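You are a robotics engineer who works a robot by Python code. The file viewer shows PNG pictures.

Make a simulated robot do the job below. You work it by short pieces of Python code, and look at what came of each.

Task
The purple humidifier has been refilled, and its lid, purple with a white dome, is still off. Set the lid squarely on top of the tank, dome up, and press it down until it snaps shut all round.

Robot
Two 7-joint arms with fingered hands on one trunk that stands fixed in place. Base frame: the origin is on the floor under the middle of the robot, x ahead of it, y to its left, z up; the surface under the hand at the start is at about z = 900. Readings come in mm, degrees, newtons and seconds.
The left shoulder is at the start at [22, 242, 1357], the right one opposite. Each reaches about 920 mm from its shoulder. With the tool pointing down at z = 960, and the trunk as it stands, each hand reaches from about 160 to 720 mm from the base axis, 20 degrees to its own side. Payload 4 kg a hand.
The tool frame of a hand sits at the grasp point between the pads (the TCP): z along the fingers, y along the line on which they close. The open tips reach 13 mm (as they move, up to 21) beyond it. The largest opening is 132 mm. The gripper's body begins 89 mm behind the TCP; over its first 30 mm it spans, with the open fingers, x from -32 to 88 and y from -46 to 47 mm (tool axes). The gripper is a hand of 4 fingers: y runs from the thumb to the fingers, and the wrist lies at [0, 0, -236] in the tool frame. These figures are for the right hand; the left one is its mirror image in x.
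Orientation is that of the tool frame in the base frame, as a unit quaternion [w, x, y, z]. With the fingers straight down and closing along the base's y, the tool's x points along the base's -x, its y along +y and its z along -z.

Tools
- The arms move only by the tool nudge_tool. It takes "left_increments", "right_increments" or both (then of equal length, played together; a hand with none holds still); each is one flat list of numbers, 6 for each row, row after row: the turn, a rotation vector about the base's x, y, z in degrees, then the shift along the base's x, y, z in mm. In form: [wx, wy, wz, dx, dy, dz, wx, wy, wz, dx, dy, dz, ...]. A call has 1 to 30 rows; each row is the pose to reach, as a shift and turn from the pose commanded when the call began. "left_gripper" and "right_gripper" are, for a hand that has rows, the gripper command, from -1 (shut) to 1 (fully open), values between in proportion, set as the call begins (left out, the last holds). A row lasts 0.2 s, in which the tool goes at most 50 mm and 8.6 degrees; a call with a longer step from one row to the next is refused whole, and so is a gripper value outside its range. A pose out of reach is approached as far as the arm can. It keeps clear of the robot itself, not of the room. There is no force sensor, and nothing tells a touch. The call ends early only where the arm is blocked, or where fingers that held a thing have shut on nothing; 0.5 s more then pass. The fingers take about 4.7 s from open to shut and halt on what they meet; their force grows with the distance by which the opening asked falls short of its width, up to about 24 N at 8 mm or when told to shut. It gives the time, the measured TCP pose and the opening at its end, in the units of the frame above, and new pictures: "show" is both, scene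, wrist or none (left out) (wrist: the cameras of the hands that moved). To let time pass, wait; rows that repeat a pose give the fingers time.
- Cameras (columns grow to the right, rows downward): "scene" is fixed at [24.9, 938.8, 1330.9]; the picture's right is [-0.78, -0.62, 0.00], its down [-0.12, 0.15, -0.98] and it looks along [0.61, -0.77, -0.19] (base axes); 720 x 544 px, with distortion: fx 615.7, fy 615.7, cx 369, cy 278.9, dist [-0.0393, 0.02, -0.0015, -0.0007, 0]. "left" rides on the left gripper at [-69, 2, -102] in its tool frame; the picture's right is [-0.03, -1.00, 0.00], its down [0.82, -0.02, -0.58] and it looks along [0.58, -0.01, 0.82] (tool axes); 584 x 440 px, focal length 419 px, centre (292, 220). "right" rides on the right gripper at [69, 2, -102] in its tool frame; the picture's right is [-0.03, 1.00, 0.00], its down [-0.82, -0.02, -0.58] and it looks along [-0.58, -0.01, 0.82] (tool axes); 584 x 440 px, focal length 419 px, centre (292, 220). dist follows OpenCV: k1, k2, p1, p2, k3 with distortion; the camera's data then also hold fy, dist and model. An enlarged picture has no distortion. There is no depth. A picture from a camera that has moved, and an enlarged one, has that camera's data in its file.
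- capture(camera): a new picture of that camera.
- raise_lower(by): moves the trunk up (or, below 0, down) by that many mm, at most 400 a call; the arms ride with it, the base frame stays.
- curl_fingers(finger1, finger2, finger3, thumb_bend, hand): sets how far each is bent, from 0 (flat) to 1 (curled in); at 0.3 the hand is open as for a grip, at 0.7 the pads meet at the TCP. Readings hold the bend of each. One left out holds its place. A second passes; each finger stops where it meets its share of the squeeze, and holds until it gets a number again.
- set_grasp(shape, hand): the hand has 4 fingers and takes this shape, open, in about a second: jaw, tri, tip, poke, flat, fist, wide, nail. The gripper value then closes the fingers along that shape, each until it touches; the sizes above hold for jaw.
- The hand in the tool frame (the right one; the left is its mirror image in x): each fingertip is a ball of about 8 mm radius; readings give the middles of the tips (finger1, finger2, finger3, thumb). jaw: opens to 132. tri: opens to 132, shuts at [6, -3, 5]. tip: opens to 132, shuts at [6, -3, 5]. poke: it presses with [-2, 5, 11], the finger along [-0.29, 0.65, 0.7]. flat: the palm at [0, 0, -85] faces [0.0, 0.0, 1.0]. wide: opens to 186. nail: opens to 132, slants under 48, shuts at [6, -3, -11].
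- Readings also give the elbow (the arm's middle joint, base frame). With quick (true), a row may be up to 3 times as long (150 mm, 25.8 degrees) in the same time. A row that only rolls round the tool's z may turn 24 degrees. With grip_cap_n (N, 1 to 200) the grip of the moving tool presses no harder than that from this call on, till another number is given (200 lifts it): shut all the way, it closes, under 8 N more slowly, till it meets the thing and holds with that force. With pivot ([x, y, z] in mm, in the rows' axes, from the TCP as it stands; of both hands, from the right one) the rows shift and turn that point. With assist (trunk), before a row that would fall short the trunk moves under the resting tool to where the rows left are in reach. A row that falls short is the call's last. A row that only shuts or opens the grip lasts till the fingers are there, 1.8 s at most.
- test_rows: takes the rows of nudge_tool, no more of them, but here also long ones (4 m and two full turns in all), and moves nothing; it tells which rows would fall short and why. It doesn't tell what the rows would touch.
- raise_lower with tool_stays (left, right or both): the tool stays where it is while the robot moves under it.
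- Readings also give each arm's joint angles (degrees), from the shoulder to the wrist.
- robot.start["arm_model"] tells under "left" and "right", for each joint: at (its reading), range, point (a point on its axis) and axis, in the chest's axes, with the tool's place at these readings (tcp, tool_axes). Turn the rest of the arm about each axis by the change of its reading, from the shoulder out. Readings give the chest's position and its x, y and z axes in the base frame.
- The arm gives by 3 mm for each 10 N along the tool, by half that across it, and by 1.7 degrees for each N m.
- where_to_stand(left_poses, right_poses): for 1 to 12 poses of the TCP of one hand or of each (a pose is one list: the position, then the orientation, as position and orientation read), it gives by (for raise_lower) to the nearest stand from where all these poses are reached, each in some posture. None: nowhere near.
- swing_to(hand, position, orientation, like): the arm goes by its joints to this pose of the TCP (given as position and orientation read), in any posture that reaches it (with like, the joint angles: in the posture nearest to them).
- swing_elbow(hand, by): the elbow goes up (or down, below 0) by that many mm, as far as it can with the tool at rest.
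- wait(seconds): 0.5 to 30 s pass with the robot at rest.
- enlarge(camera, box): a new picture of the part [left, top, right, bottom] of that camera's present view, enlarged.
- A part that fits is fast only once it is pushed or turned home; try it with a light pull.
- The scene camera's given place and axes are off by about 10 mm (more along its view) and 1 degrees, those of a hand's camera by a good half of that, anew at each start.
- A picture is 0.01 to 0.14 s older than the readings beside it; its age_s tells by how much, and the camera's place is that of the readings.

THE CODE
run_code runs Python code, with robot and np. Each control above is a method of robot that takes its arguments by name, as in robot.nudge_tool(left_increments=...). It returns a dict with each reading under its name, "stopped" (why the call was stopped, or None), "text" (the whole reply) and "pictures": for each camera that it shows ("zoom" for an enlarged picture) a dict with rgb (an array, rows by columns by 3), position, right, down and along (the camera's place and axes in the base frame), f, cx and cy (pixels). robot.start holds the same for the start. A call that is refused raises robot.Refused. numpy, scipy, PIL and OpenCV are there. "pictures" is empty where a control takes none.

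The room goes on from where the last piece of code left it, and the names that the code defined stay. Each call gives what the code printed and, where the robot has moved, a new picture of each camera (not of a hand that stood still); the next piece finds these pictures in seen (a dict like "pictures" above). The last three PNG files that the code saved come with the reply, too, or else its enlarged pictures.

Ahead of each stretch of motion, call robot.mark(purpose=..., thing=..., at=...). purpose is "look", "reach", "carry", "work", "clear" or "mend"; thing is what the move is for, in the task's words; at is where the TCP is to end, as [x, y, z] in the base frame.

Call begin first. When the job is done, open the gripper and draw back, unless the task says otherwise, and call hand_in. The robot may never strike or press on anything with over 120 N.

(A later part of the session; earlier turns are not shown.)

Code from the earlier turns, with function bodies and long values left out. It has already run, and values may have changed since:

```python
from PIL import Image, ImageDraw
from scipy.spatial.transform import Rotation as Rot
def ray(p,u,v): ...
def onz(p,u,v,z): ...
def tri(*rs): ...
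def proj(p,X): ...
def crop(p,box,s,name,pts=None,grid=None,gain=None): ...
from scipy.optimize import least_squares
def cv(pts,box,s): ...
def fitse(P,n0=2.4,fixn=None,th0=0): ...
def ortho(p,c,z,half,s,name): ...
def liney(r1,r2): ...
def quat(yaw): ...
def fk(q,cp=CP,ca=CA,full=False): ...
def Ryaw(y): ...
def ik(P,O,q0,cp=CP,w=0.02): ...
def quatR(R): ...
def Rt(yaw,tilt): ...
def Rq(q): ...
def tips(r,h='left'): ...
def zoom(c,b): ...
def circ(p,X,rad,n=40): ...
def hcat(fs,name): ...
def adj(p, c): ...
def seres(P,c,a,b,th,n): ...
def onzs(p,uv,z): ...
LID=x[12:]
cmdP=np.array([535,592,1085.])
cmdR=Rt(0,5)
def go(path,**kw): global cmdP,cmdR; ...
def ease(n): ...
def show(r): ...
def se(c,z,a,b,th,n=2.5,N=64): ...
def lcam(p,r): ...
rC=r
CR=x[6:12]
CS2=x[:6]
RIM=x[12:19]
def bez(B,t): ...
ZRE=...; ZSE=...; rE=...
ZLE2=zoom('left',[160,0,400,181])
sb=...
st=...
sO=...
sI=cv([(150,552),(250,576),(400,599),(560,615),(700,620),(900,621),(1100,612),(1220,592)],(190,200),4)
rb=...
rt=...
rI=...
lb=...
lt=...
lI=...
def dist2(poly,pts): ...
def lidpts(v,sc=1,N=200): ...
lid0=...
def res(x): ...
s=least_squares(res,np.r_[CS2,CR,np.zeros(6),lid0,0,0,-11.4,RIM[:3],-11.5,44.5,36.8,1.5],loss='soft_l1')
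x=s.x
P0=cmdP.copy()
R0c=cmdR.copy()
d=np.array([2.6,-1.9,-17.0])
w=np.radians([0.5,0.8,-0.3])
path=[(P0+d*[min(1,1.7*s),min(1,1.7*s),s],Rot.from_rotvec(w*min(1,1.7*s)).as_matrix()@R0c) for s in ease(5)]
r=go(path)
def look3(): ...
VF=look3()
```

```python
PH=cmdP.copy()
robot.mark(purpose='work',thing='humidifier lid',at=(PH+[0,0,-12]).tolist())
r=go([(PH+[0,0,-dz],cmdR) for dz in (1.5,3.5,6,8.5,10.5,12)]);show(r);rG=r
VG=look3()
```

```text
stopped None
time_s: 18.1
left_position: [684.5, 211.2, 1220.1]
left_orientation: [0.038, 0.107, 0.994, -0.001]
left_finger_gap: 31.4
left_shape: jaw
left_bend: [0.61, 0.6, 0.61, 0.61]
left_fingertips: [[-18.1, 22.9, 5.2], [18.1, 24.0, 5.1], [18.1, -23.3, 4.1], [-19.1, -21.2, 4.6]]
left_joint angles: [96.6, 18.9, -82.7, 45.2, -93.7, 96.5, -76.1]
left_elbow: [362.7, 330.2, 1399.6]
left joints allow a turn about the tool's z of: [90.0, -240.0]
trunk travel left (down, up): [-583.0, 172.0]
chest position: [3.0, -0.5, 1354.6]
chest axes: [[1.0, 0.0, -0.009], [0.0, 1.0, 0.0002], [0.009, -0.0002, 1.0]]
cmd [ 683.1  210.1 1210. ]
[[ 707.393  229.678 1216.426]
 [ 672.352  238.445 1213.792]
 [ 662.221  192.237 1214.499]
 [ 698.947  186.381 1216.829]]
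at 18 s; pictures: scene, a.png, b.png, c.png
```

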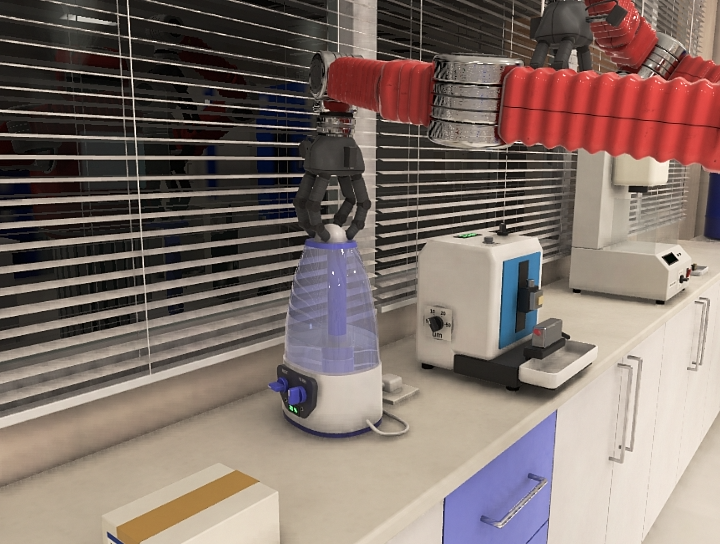

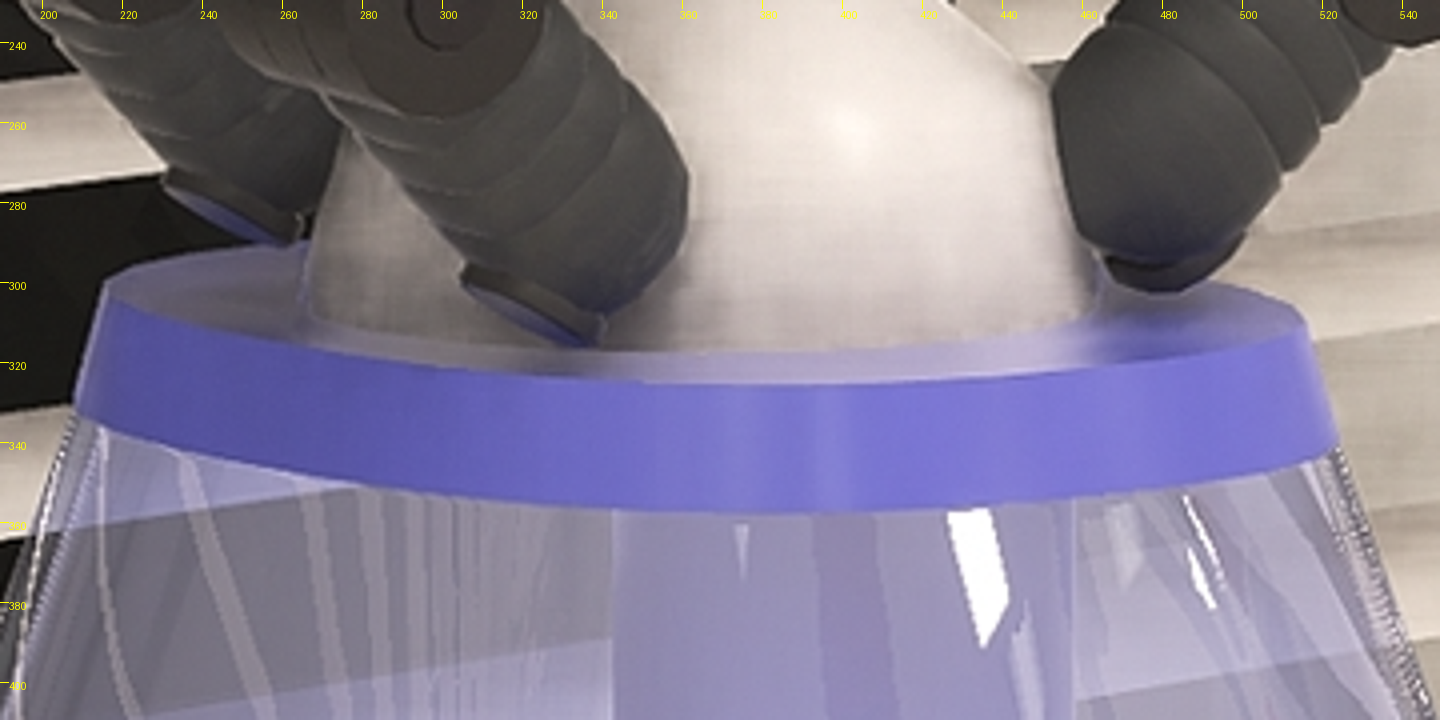

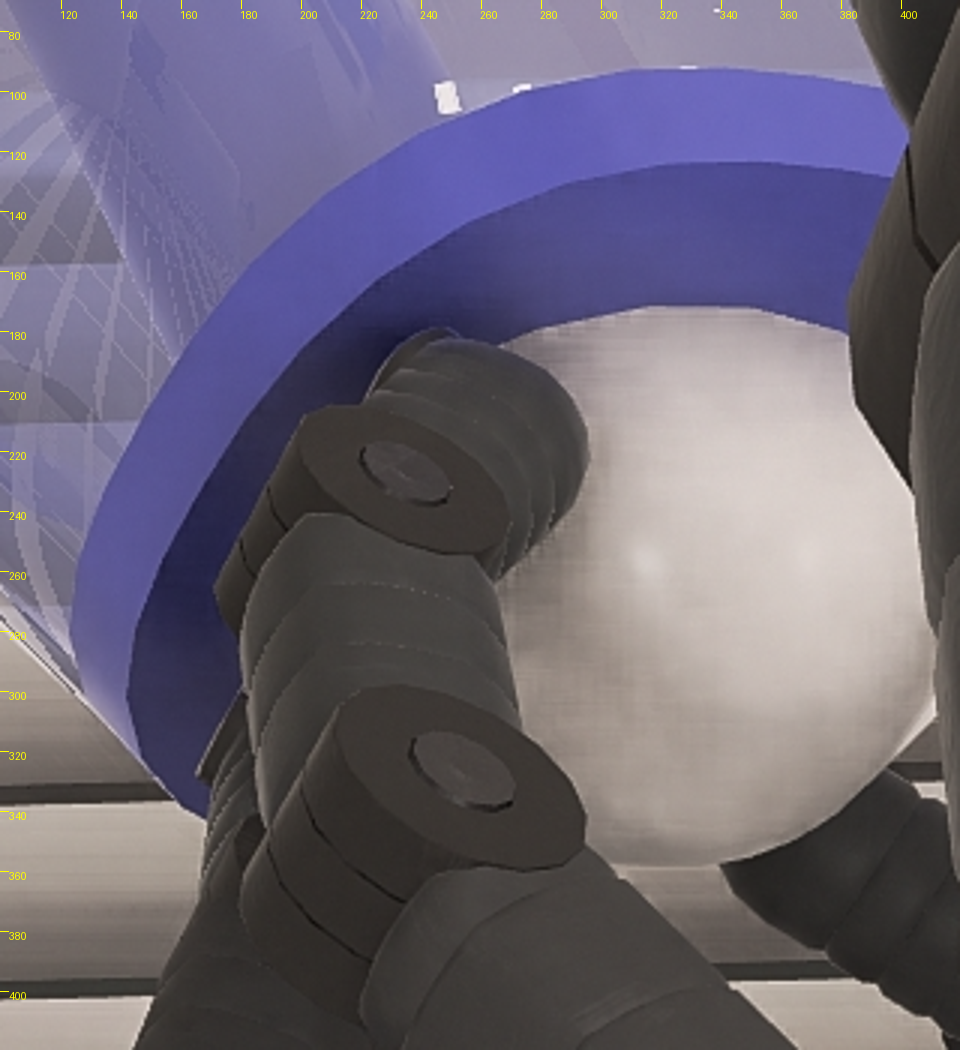

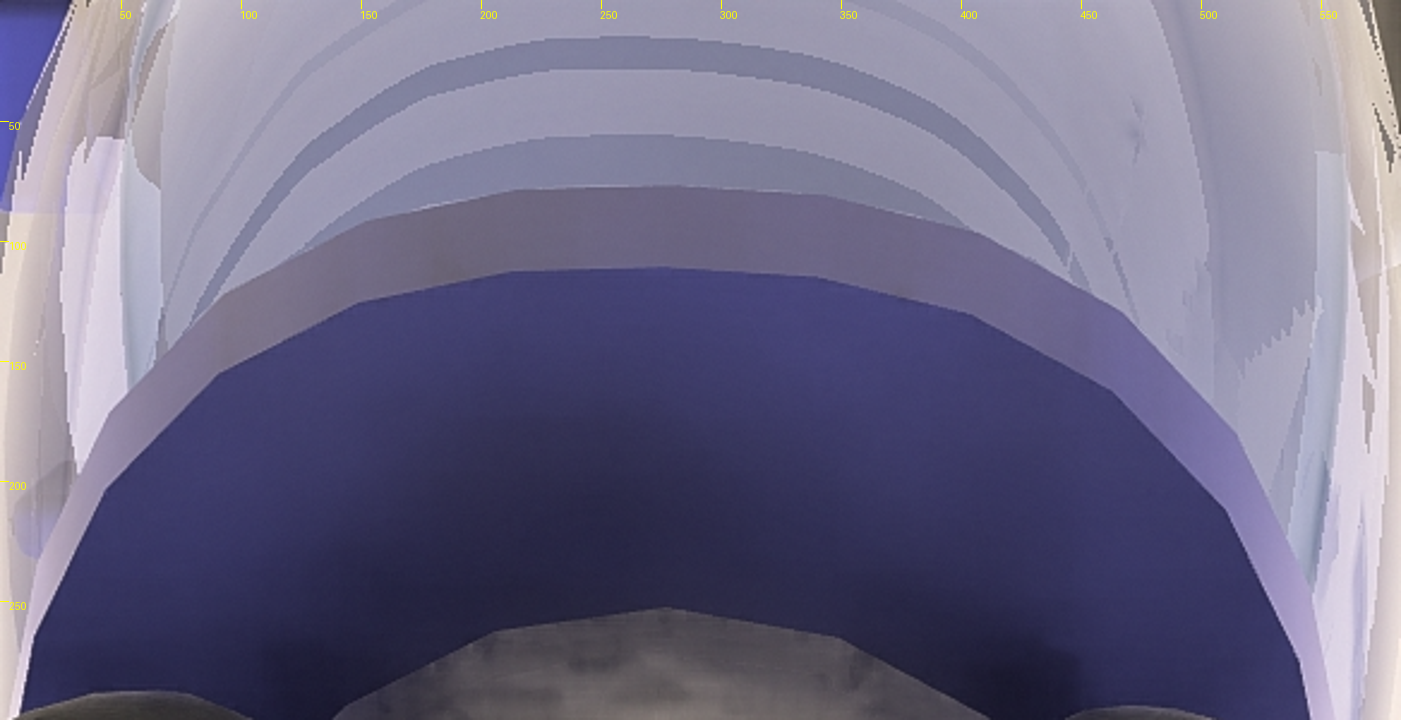

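```python
robot.mark(purpose='work',thing='humidifier lid',at=(PH+[0,0,-16]).tolist())
r=go([(PH+[0,0,-dz],cmdR) for dz in (14,16)]);show(r);rH=r
SH=zoom('scene',[270,190,390,280])
robot.mark(purpose='work',thing='humidifier lid',at=(PH+[0,0,0.8]).tolist())
r=go([(PH+[0,0,-dz],cmdR) for dz in (12,7,3,0.5,-0.8)]);show(r);rI_=r
SI=zoom('scene',[270,190,390,280])
def edge(p):
    im=p['rgb'].astype(float);out=[]
    for u in (240,300,360,420,490):
        col=im[285:370,u-3:u+4].mean(1);g=col[:,1];d=np.diff(g);i=np.argmax(d[45:])+45
        j=np.argmin(d[15:45])+15;w=np.clip(-d[j-1:j+2],0,None)
        out.append(285+(w@np.arange(j-1,j+2))/w.sum())
    return np.array(out)
for n,p in (('hover',VF[0]),('33N',VG[0]),('46N',SH),('pull',SI)): print(n,edge(p))
ims=[Image.fromarray(p['rgb']).crop((190,280,550,380)).resize((1080,300),Image.BICUBIC) for p in (VF[0],VG[0],SH,SI)]
o=Image.new('RGB',(1080,1200));[o.paste(im,(0,300*i)) for i,im in enumerate(ims)];o.save('a.png')
```

```text
stopped None
time_s: 18.7
left_position: [684.4, 211.0, 1220.0]
left_orientation: [0.04, 0.107, 0.993, 0.0]
left_finger_gap: 31.5
left_shape: jaw
left_bend: [0.61, 0.6, 0.61, 0.61]
left_fingertips: [[-17.7, 23.7, 5.5], [17.7, 24.7, 5.1], [18.1, -23.3, 4.1], [-19.1, -21.2, 4.6]]
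left_joint angles: [96.6, 19.1, -82.7, 45.6, -93.9, 96.4, -75.9]
left_elbow: [364.6, 328.4, 1396.9]
left joints allow a turn about the tool's z of: [90.0, -240.0]
trunk travel left (down, up): [-583.0, 172.0]
chest position: [2.8, -0.4, 1354.7]
chest axes: [[1.0, 0.0, -0.0088], [0.0, 1.0, 0.0002], [0.0088, -0.0002, 1.0]]
cmd [ 683.1  210.1 1206. ]
[[ 707.116  230.345 1216.128]
 [ 672.821  238.855 1213.721]
 [ 662.143  192.049 1214.274]
 [ 698.858  186.184 1216.752]]
stopped None
time_s: 19.9
left_position: [684.6, 211.1, 1220.4]
left_orientation: [0.033, 0.108, 0.994, -0.001]
left_finger_gap: 31.5
left_shape: jaw
left_bend: [0.61, 0.6, 0.61, 0.61]
left_fingertips: [[-18.3, 23.0, 4.8], [17.5, 23.9, 4.8], [18.3, -23.2, 5.0], [-19.2, -19.8, 3.5]]
left_joint angles: [96.8, 18.7, -82.8, 44.8, -93.6, 97.0, -76.2]
left_elbow: [361.3, 326.3, 1399.1]
left joints allow a turn about the tool's z of: [90.0, -240.0]
trunk travel left (down, up): [-583.0, 172.0]
chest position: [4.4, -0.2, 1356.1]
chest axes: [[0.9999, 0.0, -0.0103], [0.0, 1.0, -0.0001], [0.0103, 0.0001, 0.9999]]
cmd [ 683.1  210.1 1222.8]
[[ 707.683  229.595 1216.932]
 [ 672.989  238.152 1214.582]
 [ 662.114  192.32  1214.088]
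 [ 699.29   187.612 1218.069]]
hover [305.72  315.892 320.102 319.412 310.886]
33N [300.809 320.74  325.005 324.204 302.264]
46N [301.021 320.772 325.025 324.232 302.443]
pull [310.153 320.65  324.742 323.862 301.935]
at 20 s; pictures: scene, a.png
```

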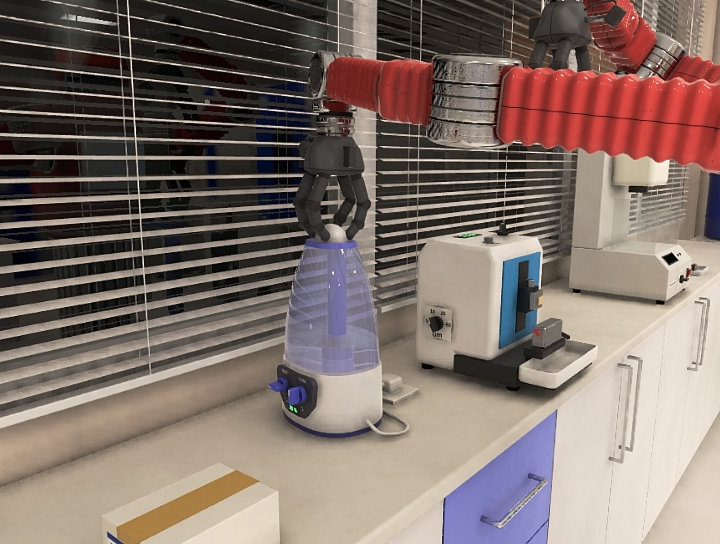

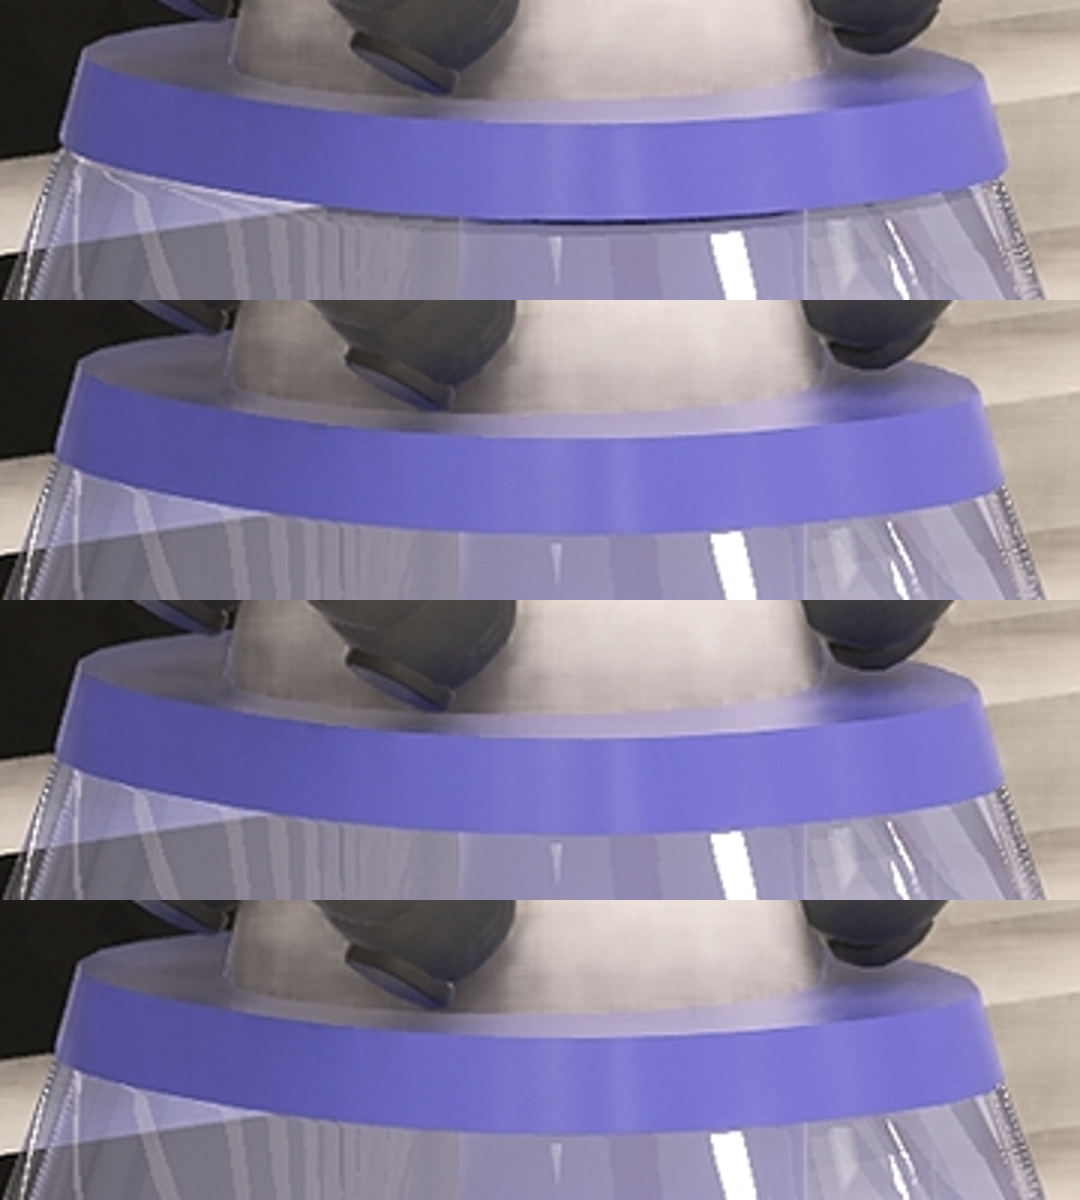

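```python
robot.mark(purpose='work',thing='humidifier lid',at=(PH+[0,0,2.1]).tolist())
r=go([(PH+[0,0,2.1],cmdR)]);show(r);rJ=r
SJ=zoom('scene',[270,190,390,280])
for n,p in (('hover',VF[0]),('46N',SH),('pull',SI),('pull2',SJ)): print(n,edge(p))
ims=[Image.fromarray(p['rgb']).crop((190,280,550,380)).resize((1080,300),Image.BICUBIC) for p in (SH,SI,SJ)]
o=Image.new('RGB',(1080,900));[o.paste(im,(0,300*i)) for i,im in enumerate(ims)];o.save('a.png')
```

```text
stopped None
time_s: 20.6
left_position: [683.0, 210.4, 1225.4]
left_orientation: [0.036, 0.108, 0.994, -0.002]
left_finger_gap: 31.5
left_shape: jaw
left_bend: [0.61, 0.6, 0.61, 0.61]
left_fingertips: [[-18.3, 23.0, 4.8], [17.5, 23.9, 4.8], [18.3, -23.2, 5.0], [-19.2, -19.8, 3.5]]
left_joint angles: [97.1, 18.7, -82.7, 44.6, -93.5, 97.2, -76.4]
left_elbow: [361.8, 329.1, 1401.6]
left joints allow a turn about the tool's z of: [90.0, -240.0]
trunk travel left (down, up): [-583.0, 172.0]
chest position: [2.6, -0.2, 1355.9]
chest axes: [[1.0, 0.0, -0.0096], [0.0, 1.0, 0.0], [0.0096, 0.0, 1.0]]
cmd [ 683.1  210.1 1224.1]
[[ 706.104  228.885 1222.016]
 [ 671.424  237.438 1219.444]
 [ 660.55   191.605 1219.009]
 [ 697.702  186.905 1223.215]]
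hover [305.72  315.892 320.102 319.412 310.886]
46N [301.021 320.772 325.025 324.232 302.443]
pull [310.153 320.65  324.742 323.862 301.935]
pull2 [325.    304.784 309.077 308.344 299.627]
at 21 s; pictures: scene, left, a.png
```

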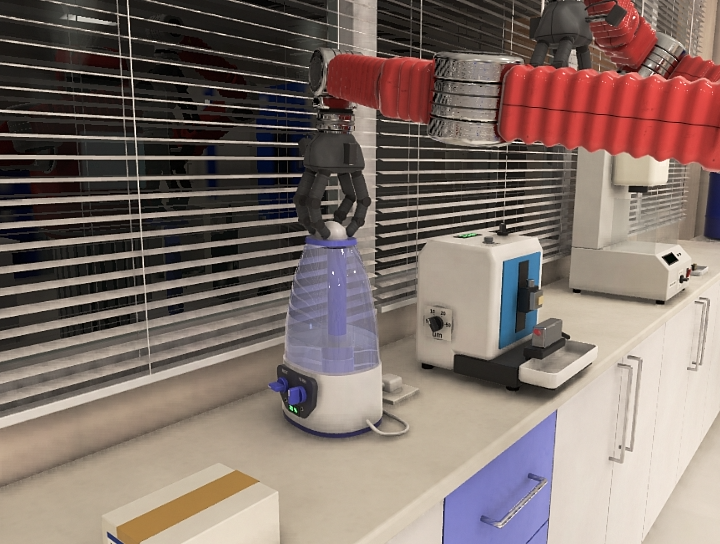

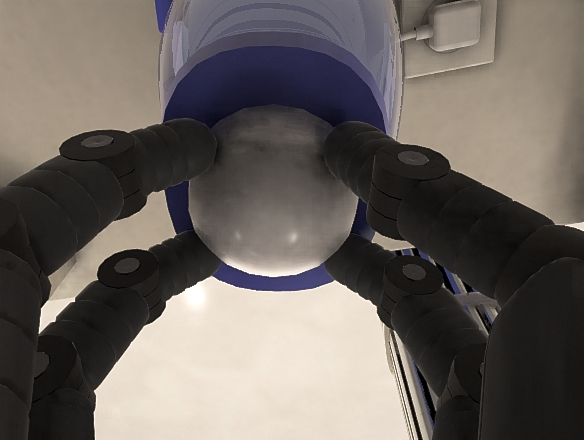

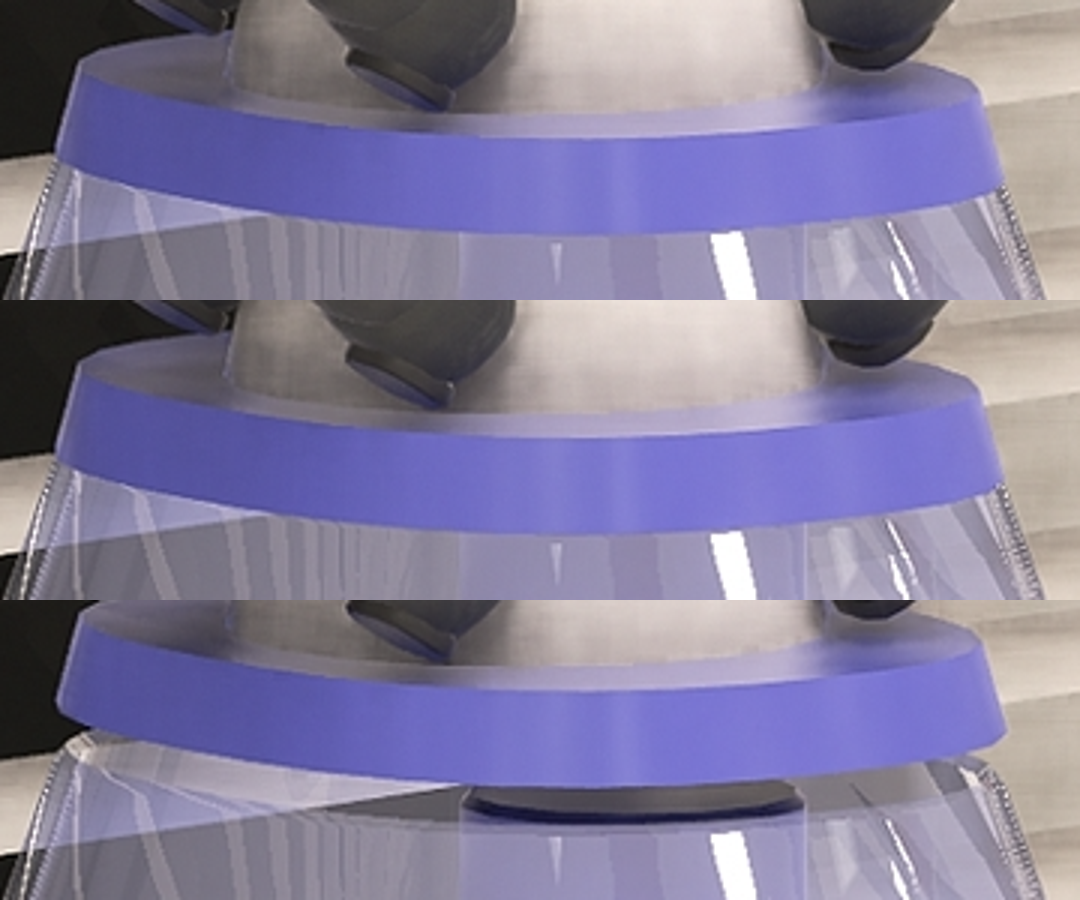

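```python
robot.mark(purpose='mend',thing='humidifier lid',at=PH.tolist())
r=go([(PH+[0,0,dz],cmdR) for dz in (8,18,26,28,24,15,7,2,0)]);show(r);rK=r
VK=look3();print(edge(VK[0]))
```

```text
stopped None
time_s: 23.1
left_position: [683.4, 210.3, 1222.0]
left_orientation: [0.036, 0.108, 0.994, -0.002]
left_finger_gap: 31.2
left_shape: jaw
left_bend: [0.61, 0.6, 0.61, 0.61]
left_fingertips: [[-18.3, 23.0, 4.8], [17.5, 23.9, 4.8], [18.3, -23.2, 5.0], [-19.2, -19.8, 3.5]]
left_joint angles: [96.9, 18.9, -82.7, 45.1, -93.5, 97.0, -76.1]
left_elbow: [365.9, 329.0, 1400.9]
left joints allow a turn about the tool's z of: [90.0, -240.0]
trunk travel left (down, up): [-583.0, 172.0]
chest position: [4.5, -0.3, 1355.9]
chest axes: [[0.9999, 0.0, -0.0101], [0.0, 1.0, -0.0001], [0.0101, 0.0001, 0.9999]]
cmd [ 683.1  210.1 1222. ]
[[ 706.504  228.785 1218.616]
 [ 671.824  237.338 1216.044]
 [ 660.95   191.505 1215.609]
 [ 698.102  186.805 1219.815]]
[303.83  315.28  319.586 318.939 310.111]
at 23 s; pictures: scene, a.png, b.png, c.png
```

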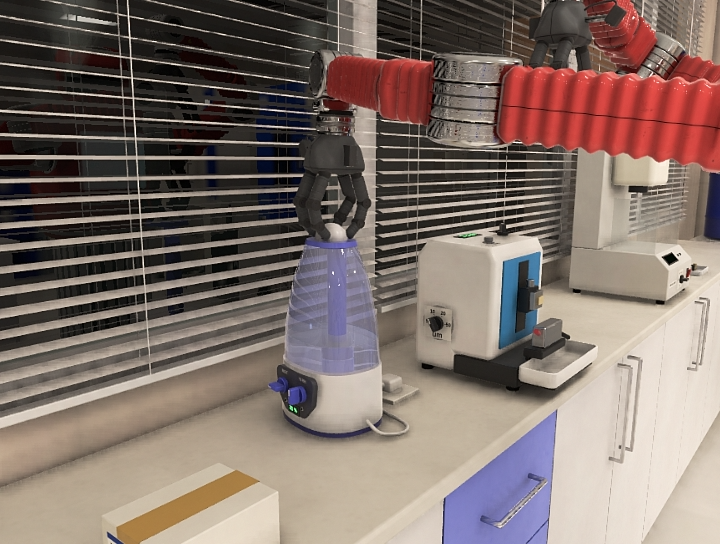

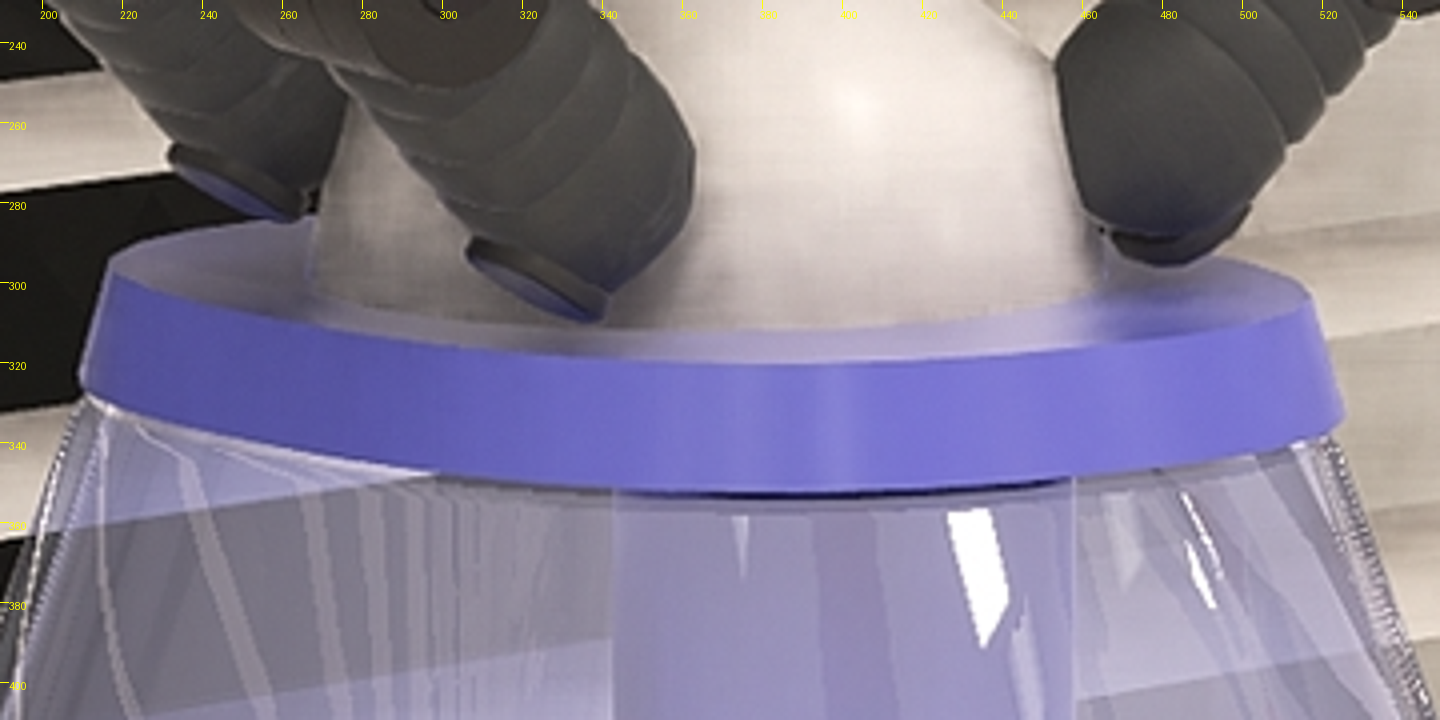

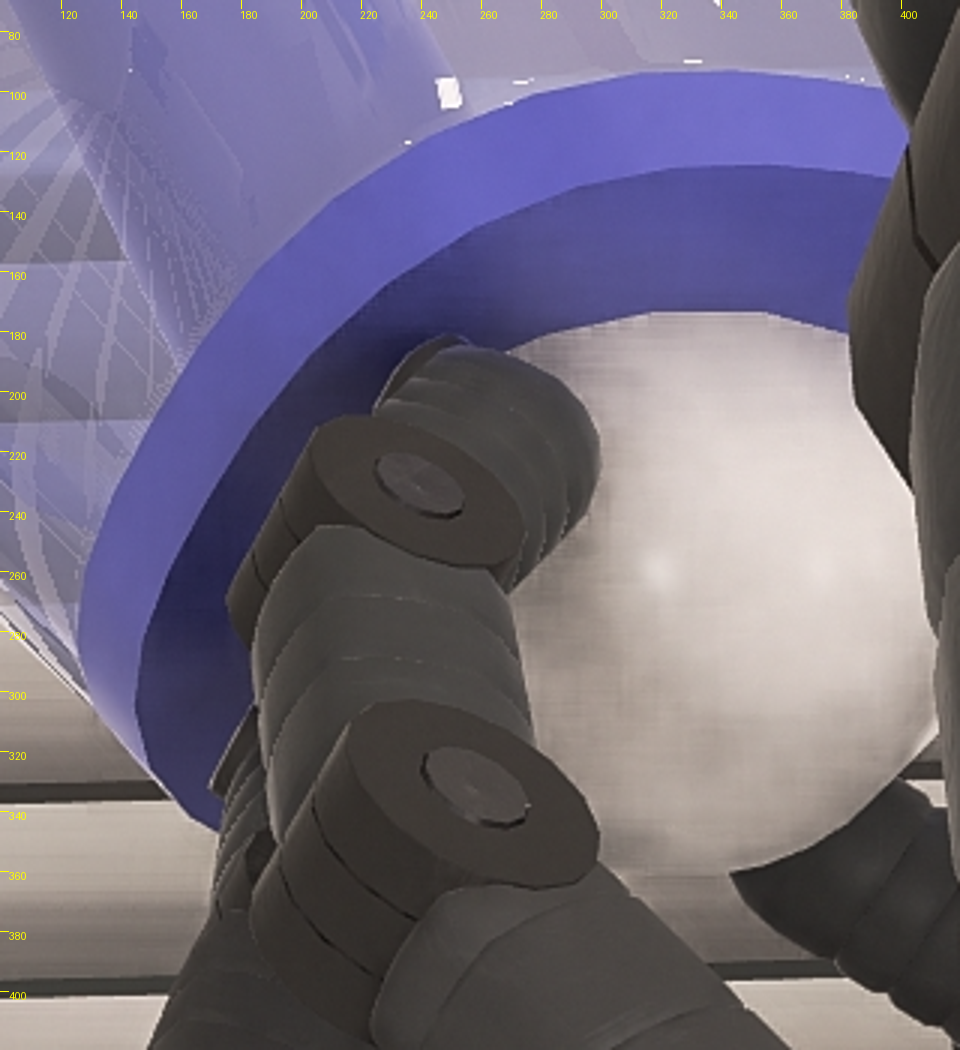

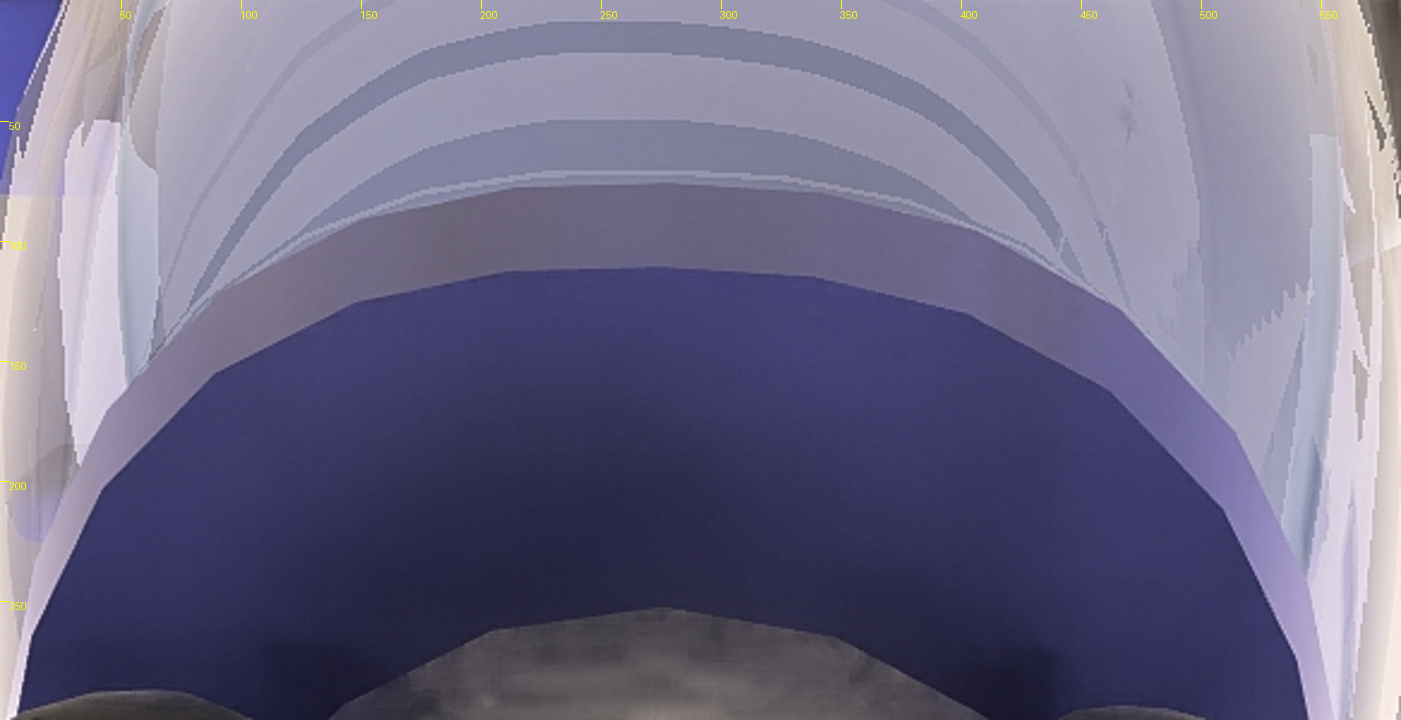

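```python
robot.mark(purpose='work',thing='humidifier lid',at=(PH+[0,0,-16]).tolist())
r=go([(PH+[0.4,0,-dz],cmdR) for dz in (1.5,3.5,6,9,12,14.5,16)]);show(r)
SL=zoom('scene',[270,190,390,280])
robot.mark(purpose='work',thing='humidifier lid',at=PH.tolist())
r=go([(PH+[0.4,0,-dz],cmdR) for dz in (12,7,3,1,0)]);show(r)
SM=zoom('scene',[270,190,390,280])
for n,p in (('free',VK[0]),('press',SL),('pull',SM)): print(n,edge(p))
ims=[Image.fromarray(p['rgb']).crop((190,280,550,380)).resize((1080,300),Image.BICUBIC) for p in (VK[0],SL,SM)]
o=Image.new('RGB',(1080,900));[o.paste(im,(0,300*i)) for i,im in enumerate(ims)];o.save('a.png')
```

```text
stopped None
time_s: 24.8
left_position: [682.6, 209.9, 1219.9]
left_orientation: [0.038, 0.107, 0.994, 0.0]
left_finger_gap: 31.5
left_shape: jaw
left_bend: [0.61, 0.6, 0.61, 0.61]
left_fingertips: [[-17.8, 23.8, 5.3], [18.1, 24.7, 5.0], [18.0, -22.8, 4.1], [-19.2, -19.8, 3.5]]
left_joint angles: [96.6, 18.9, -82.8, 45.0, -93.8, 96.4, -76.2]
left_elbow: [366.4, 328.6, 1397.1]
left joints allow a turn about the tool's z of: [90.0, -240.0]
trunk travel left (down, up): [-583.0, 172.0]
chest position: [0.6, -0.6, 1355.9]
chest axes: [[1.0, 0.0, -0.0082], [0.0, 1.0, 0.0005], [0.0082, -0.0005, 1.0]]
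cmd [ 683.5  210.1 1206. ]
[[ 705.399  229.33  1216.152]
 [ 670.593  237.841 1213.749]
 [ 660.528  191.414 1214.268]
 [ 697.362  186.444 1217.698]]
stopped None
time_s: 26.0
left_position: [682.8, 210.0, 1220.2]
left_orientation: [0.033, 0.107, 0.994, -0.002]
left_finger_gap: 31.6
left_shape: jaw
left_bend: [0.61, 0.6, 0.61, 0.61]
left_fingertips: [[-18.3, 23.3, 5.0], [17.8, 23.2, 5.1], [18.2, -23.2, 5.2], [-19.2, -19.8, 3.5]]
left_joint angles: [96.8, 18.7, -82.8, 44.8, -93.5, 97.0, -76.2]
left_elbow: [363.7, 326.1, 1400.4]
left joints allow a turn about the tool's z of: [90.0, -250.0]
trunk travel left (down, up): [-583.0, 172.0]
chest position: [4.8, -0.4, 1356.0]
chest axes: [[0.9999, 0.0, -0.0103], [0.0, 1.0, -0.0001], [0.0103, 0.0001, 0.9999]]
cmd [ 683.5  210.1 1222. ]
[[ 705.924  228.823 1216.49 ]
 [ 670.714  236.394 1214.008]
 [ 660.46   191.141 1213.739]
 [ 697.535  186.535 1217.914]]
free [303.83  315.28  319.586 318.939 310.111]
press [309.586 321.372 325.729 324.964 302.467]
pull [301.188 320.618 324.793 323.864 301.386]
at 26 s; pictures: scene, a.png
```

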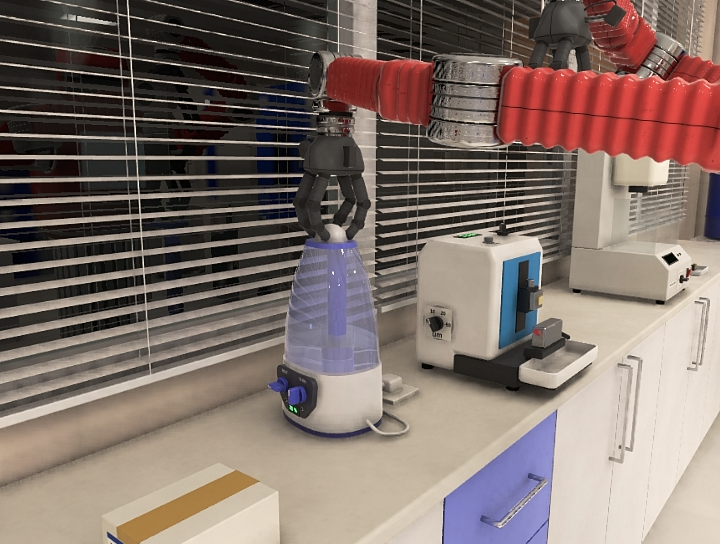

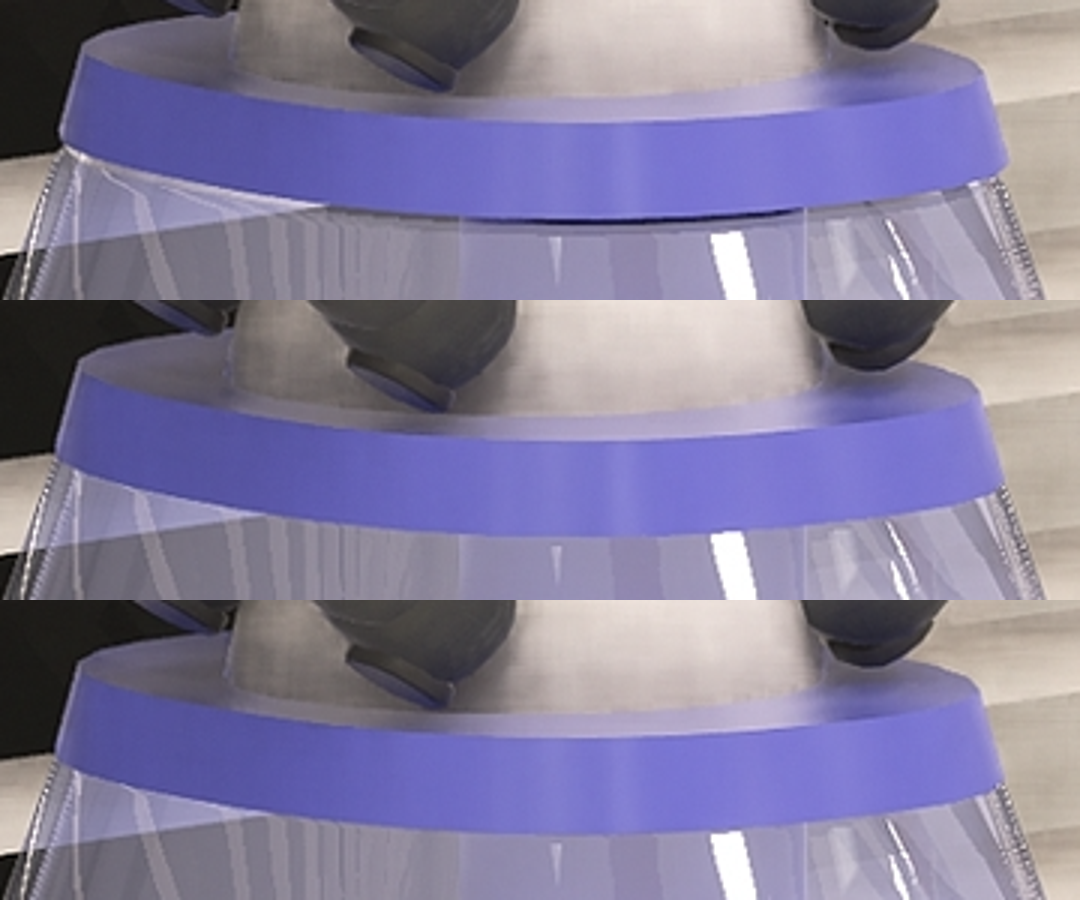

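```python
END=np.array([590,265,1335.])
robot.mark(purpose='clear',thing='humidifier lid',at=END.tolist())
P1=PH+[0.4,0,-2]
r=go([(P1,cmdR)]*4,left_gripper=0.1);print(r['left_finger_gap'],r['stopped'])
if r['left_finger_gap']>48:
    B=np.array([P1,P1+[0,0,70],P1+[-20,12,105],END])
    r=go([(bez(B,s),cmdR) for s in ease(10)],left_gripper=1)
show(r)
SN=zoom('scene',[270,190,390,280]);print(edge(SN))
RN=zoom('right',[430,245,560,345]);SO=zoom('scene',[250,215,430,450])
```

```text
63.1 None
stopped None
time_s: 29.8
left_position: [589.3, 264.5, 1334.3]
left_orientation: [0.034, 0.106, 0.994, -0.002]
left_finger_gap: 132.1
left_shape: jaw
left_bend: [0.3, 0.3, 0.3, 0.3]
left_fingertips: [[-18.5, 74.4, 6.4], [18.4, 74.3, 5.4], [18.0, -74.1, 4.8], [-19.0, -73.7, 5.4]]
left_joint angles: [111.1, 36.2, -88.6, 70.4, -80.3, 104.6, -66.5]
left_elbow: [306.6, 425.2, 1462.9]
left joints allow a turn about the tool's z of: [100.0, -240.0]
trunk travel left (down, up): [-583.0, 172.0]
chest position: [4.4, -0.4, 1356.2]
chest axes: [[1.0, 0.0, -0.0099], [0.0, 1.0, -0.0001], [0.0099, 0.0001, 1.0]]
cmd [ 590.  265. 1335.]
[[ 623.453  333.262 1329.413]
 [ 587.379  340.943 1327.902]
 [ 556.45   195.8   1328.048]
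 [ 592.658  188.396 1329.966]]
[310.75  320.557 324.634 323.796 316.982]
at 30 s; pictures: scene, left, 088_zoom.png, 089_zoom.png, 090_zoom.png
```

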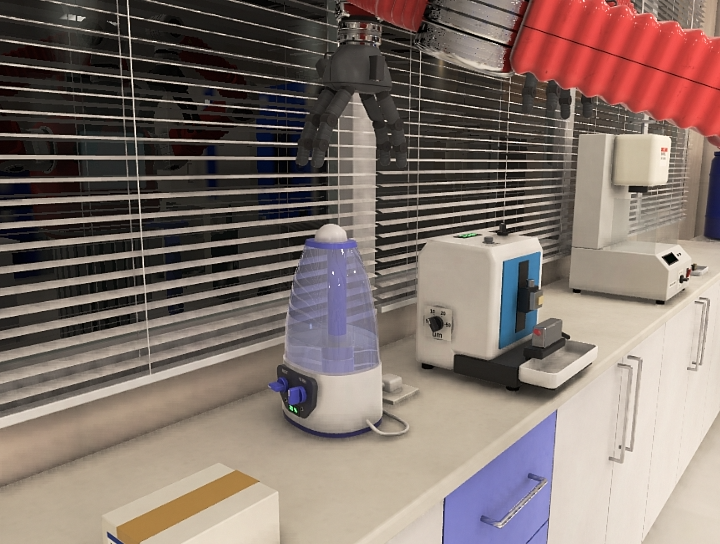

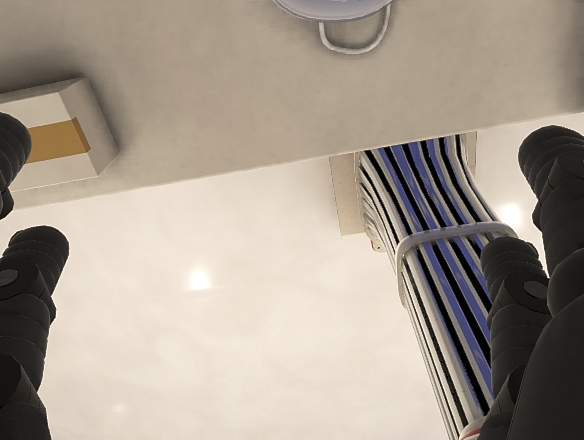

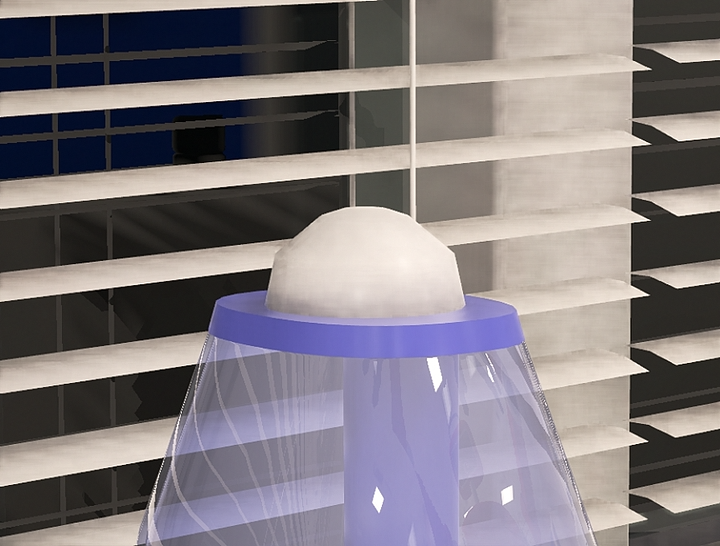

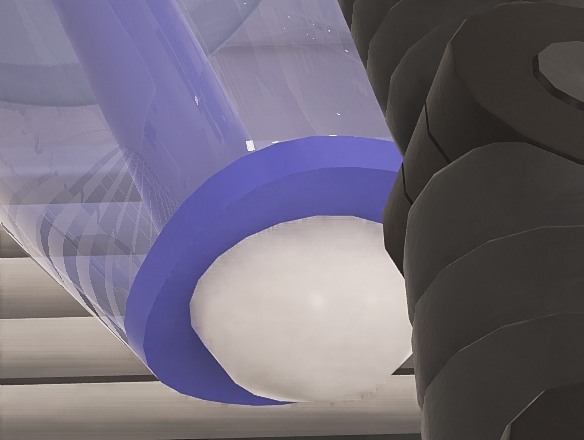

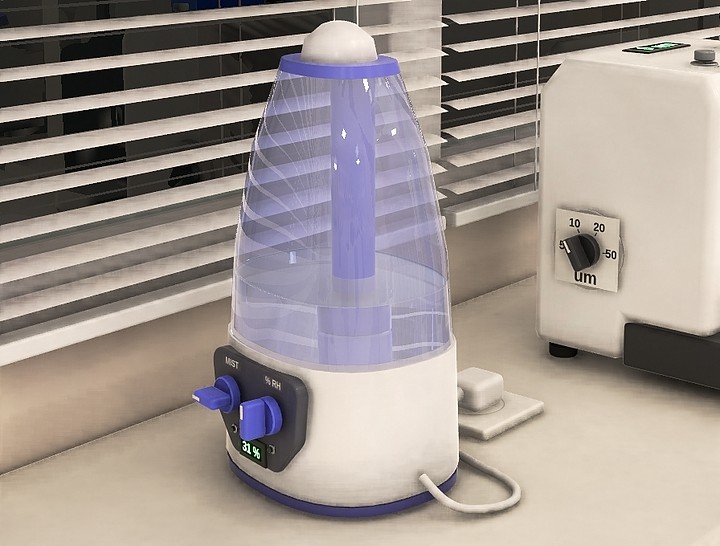

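Request:
hand_in()

```text
Handed in.
```

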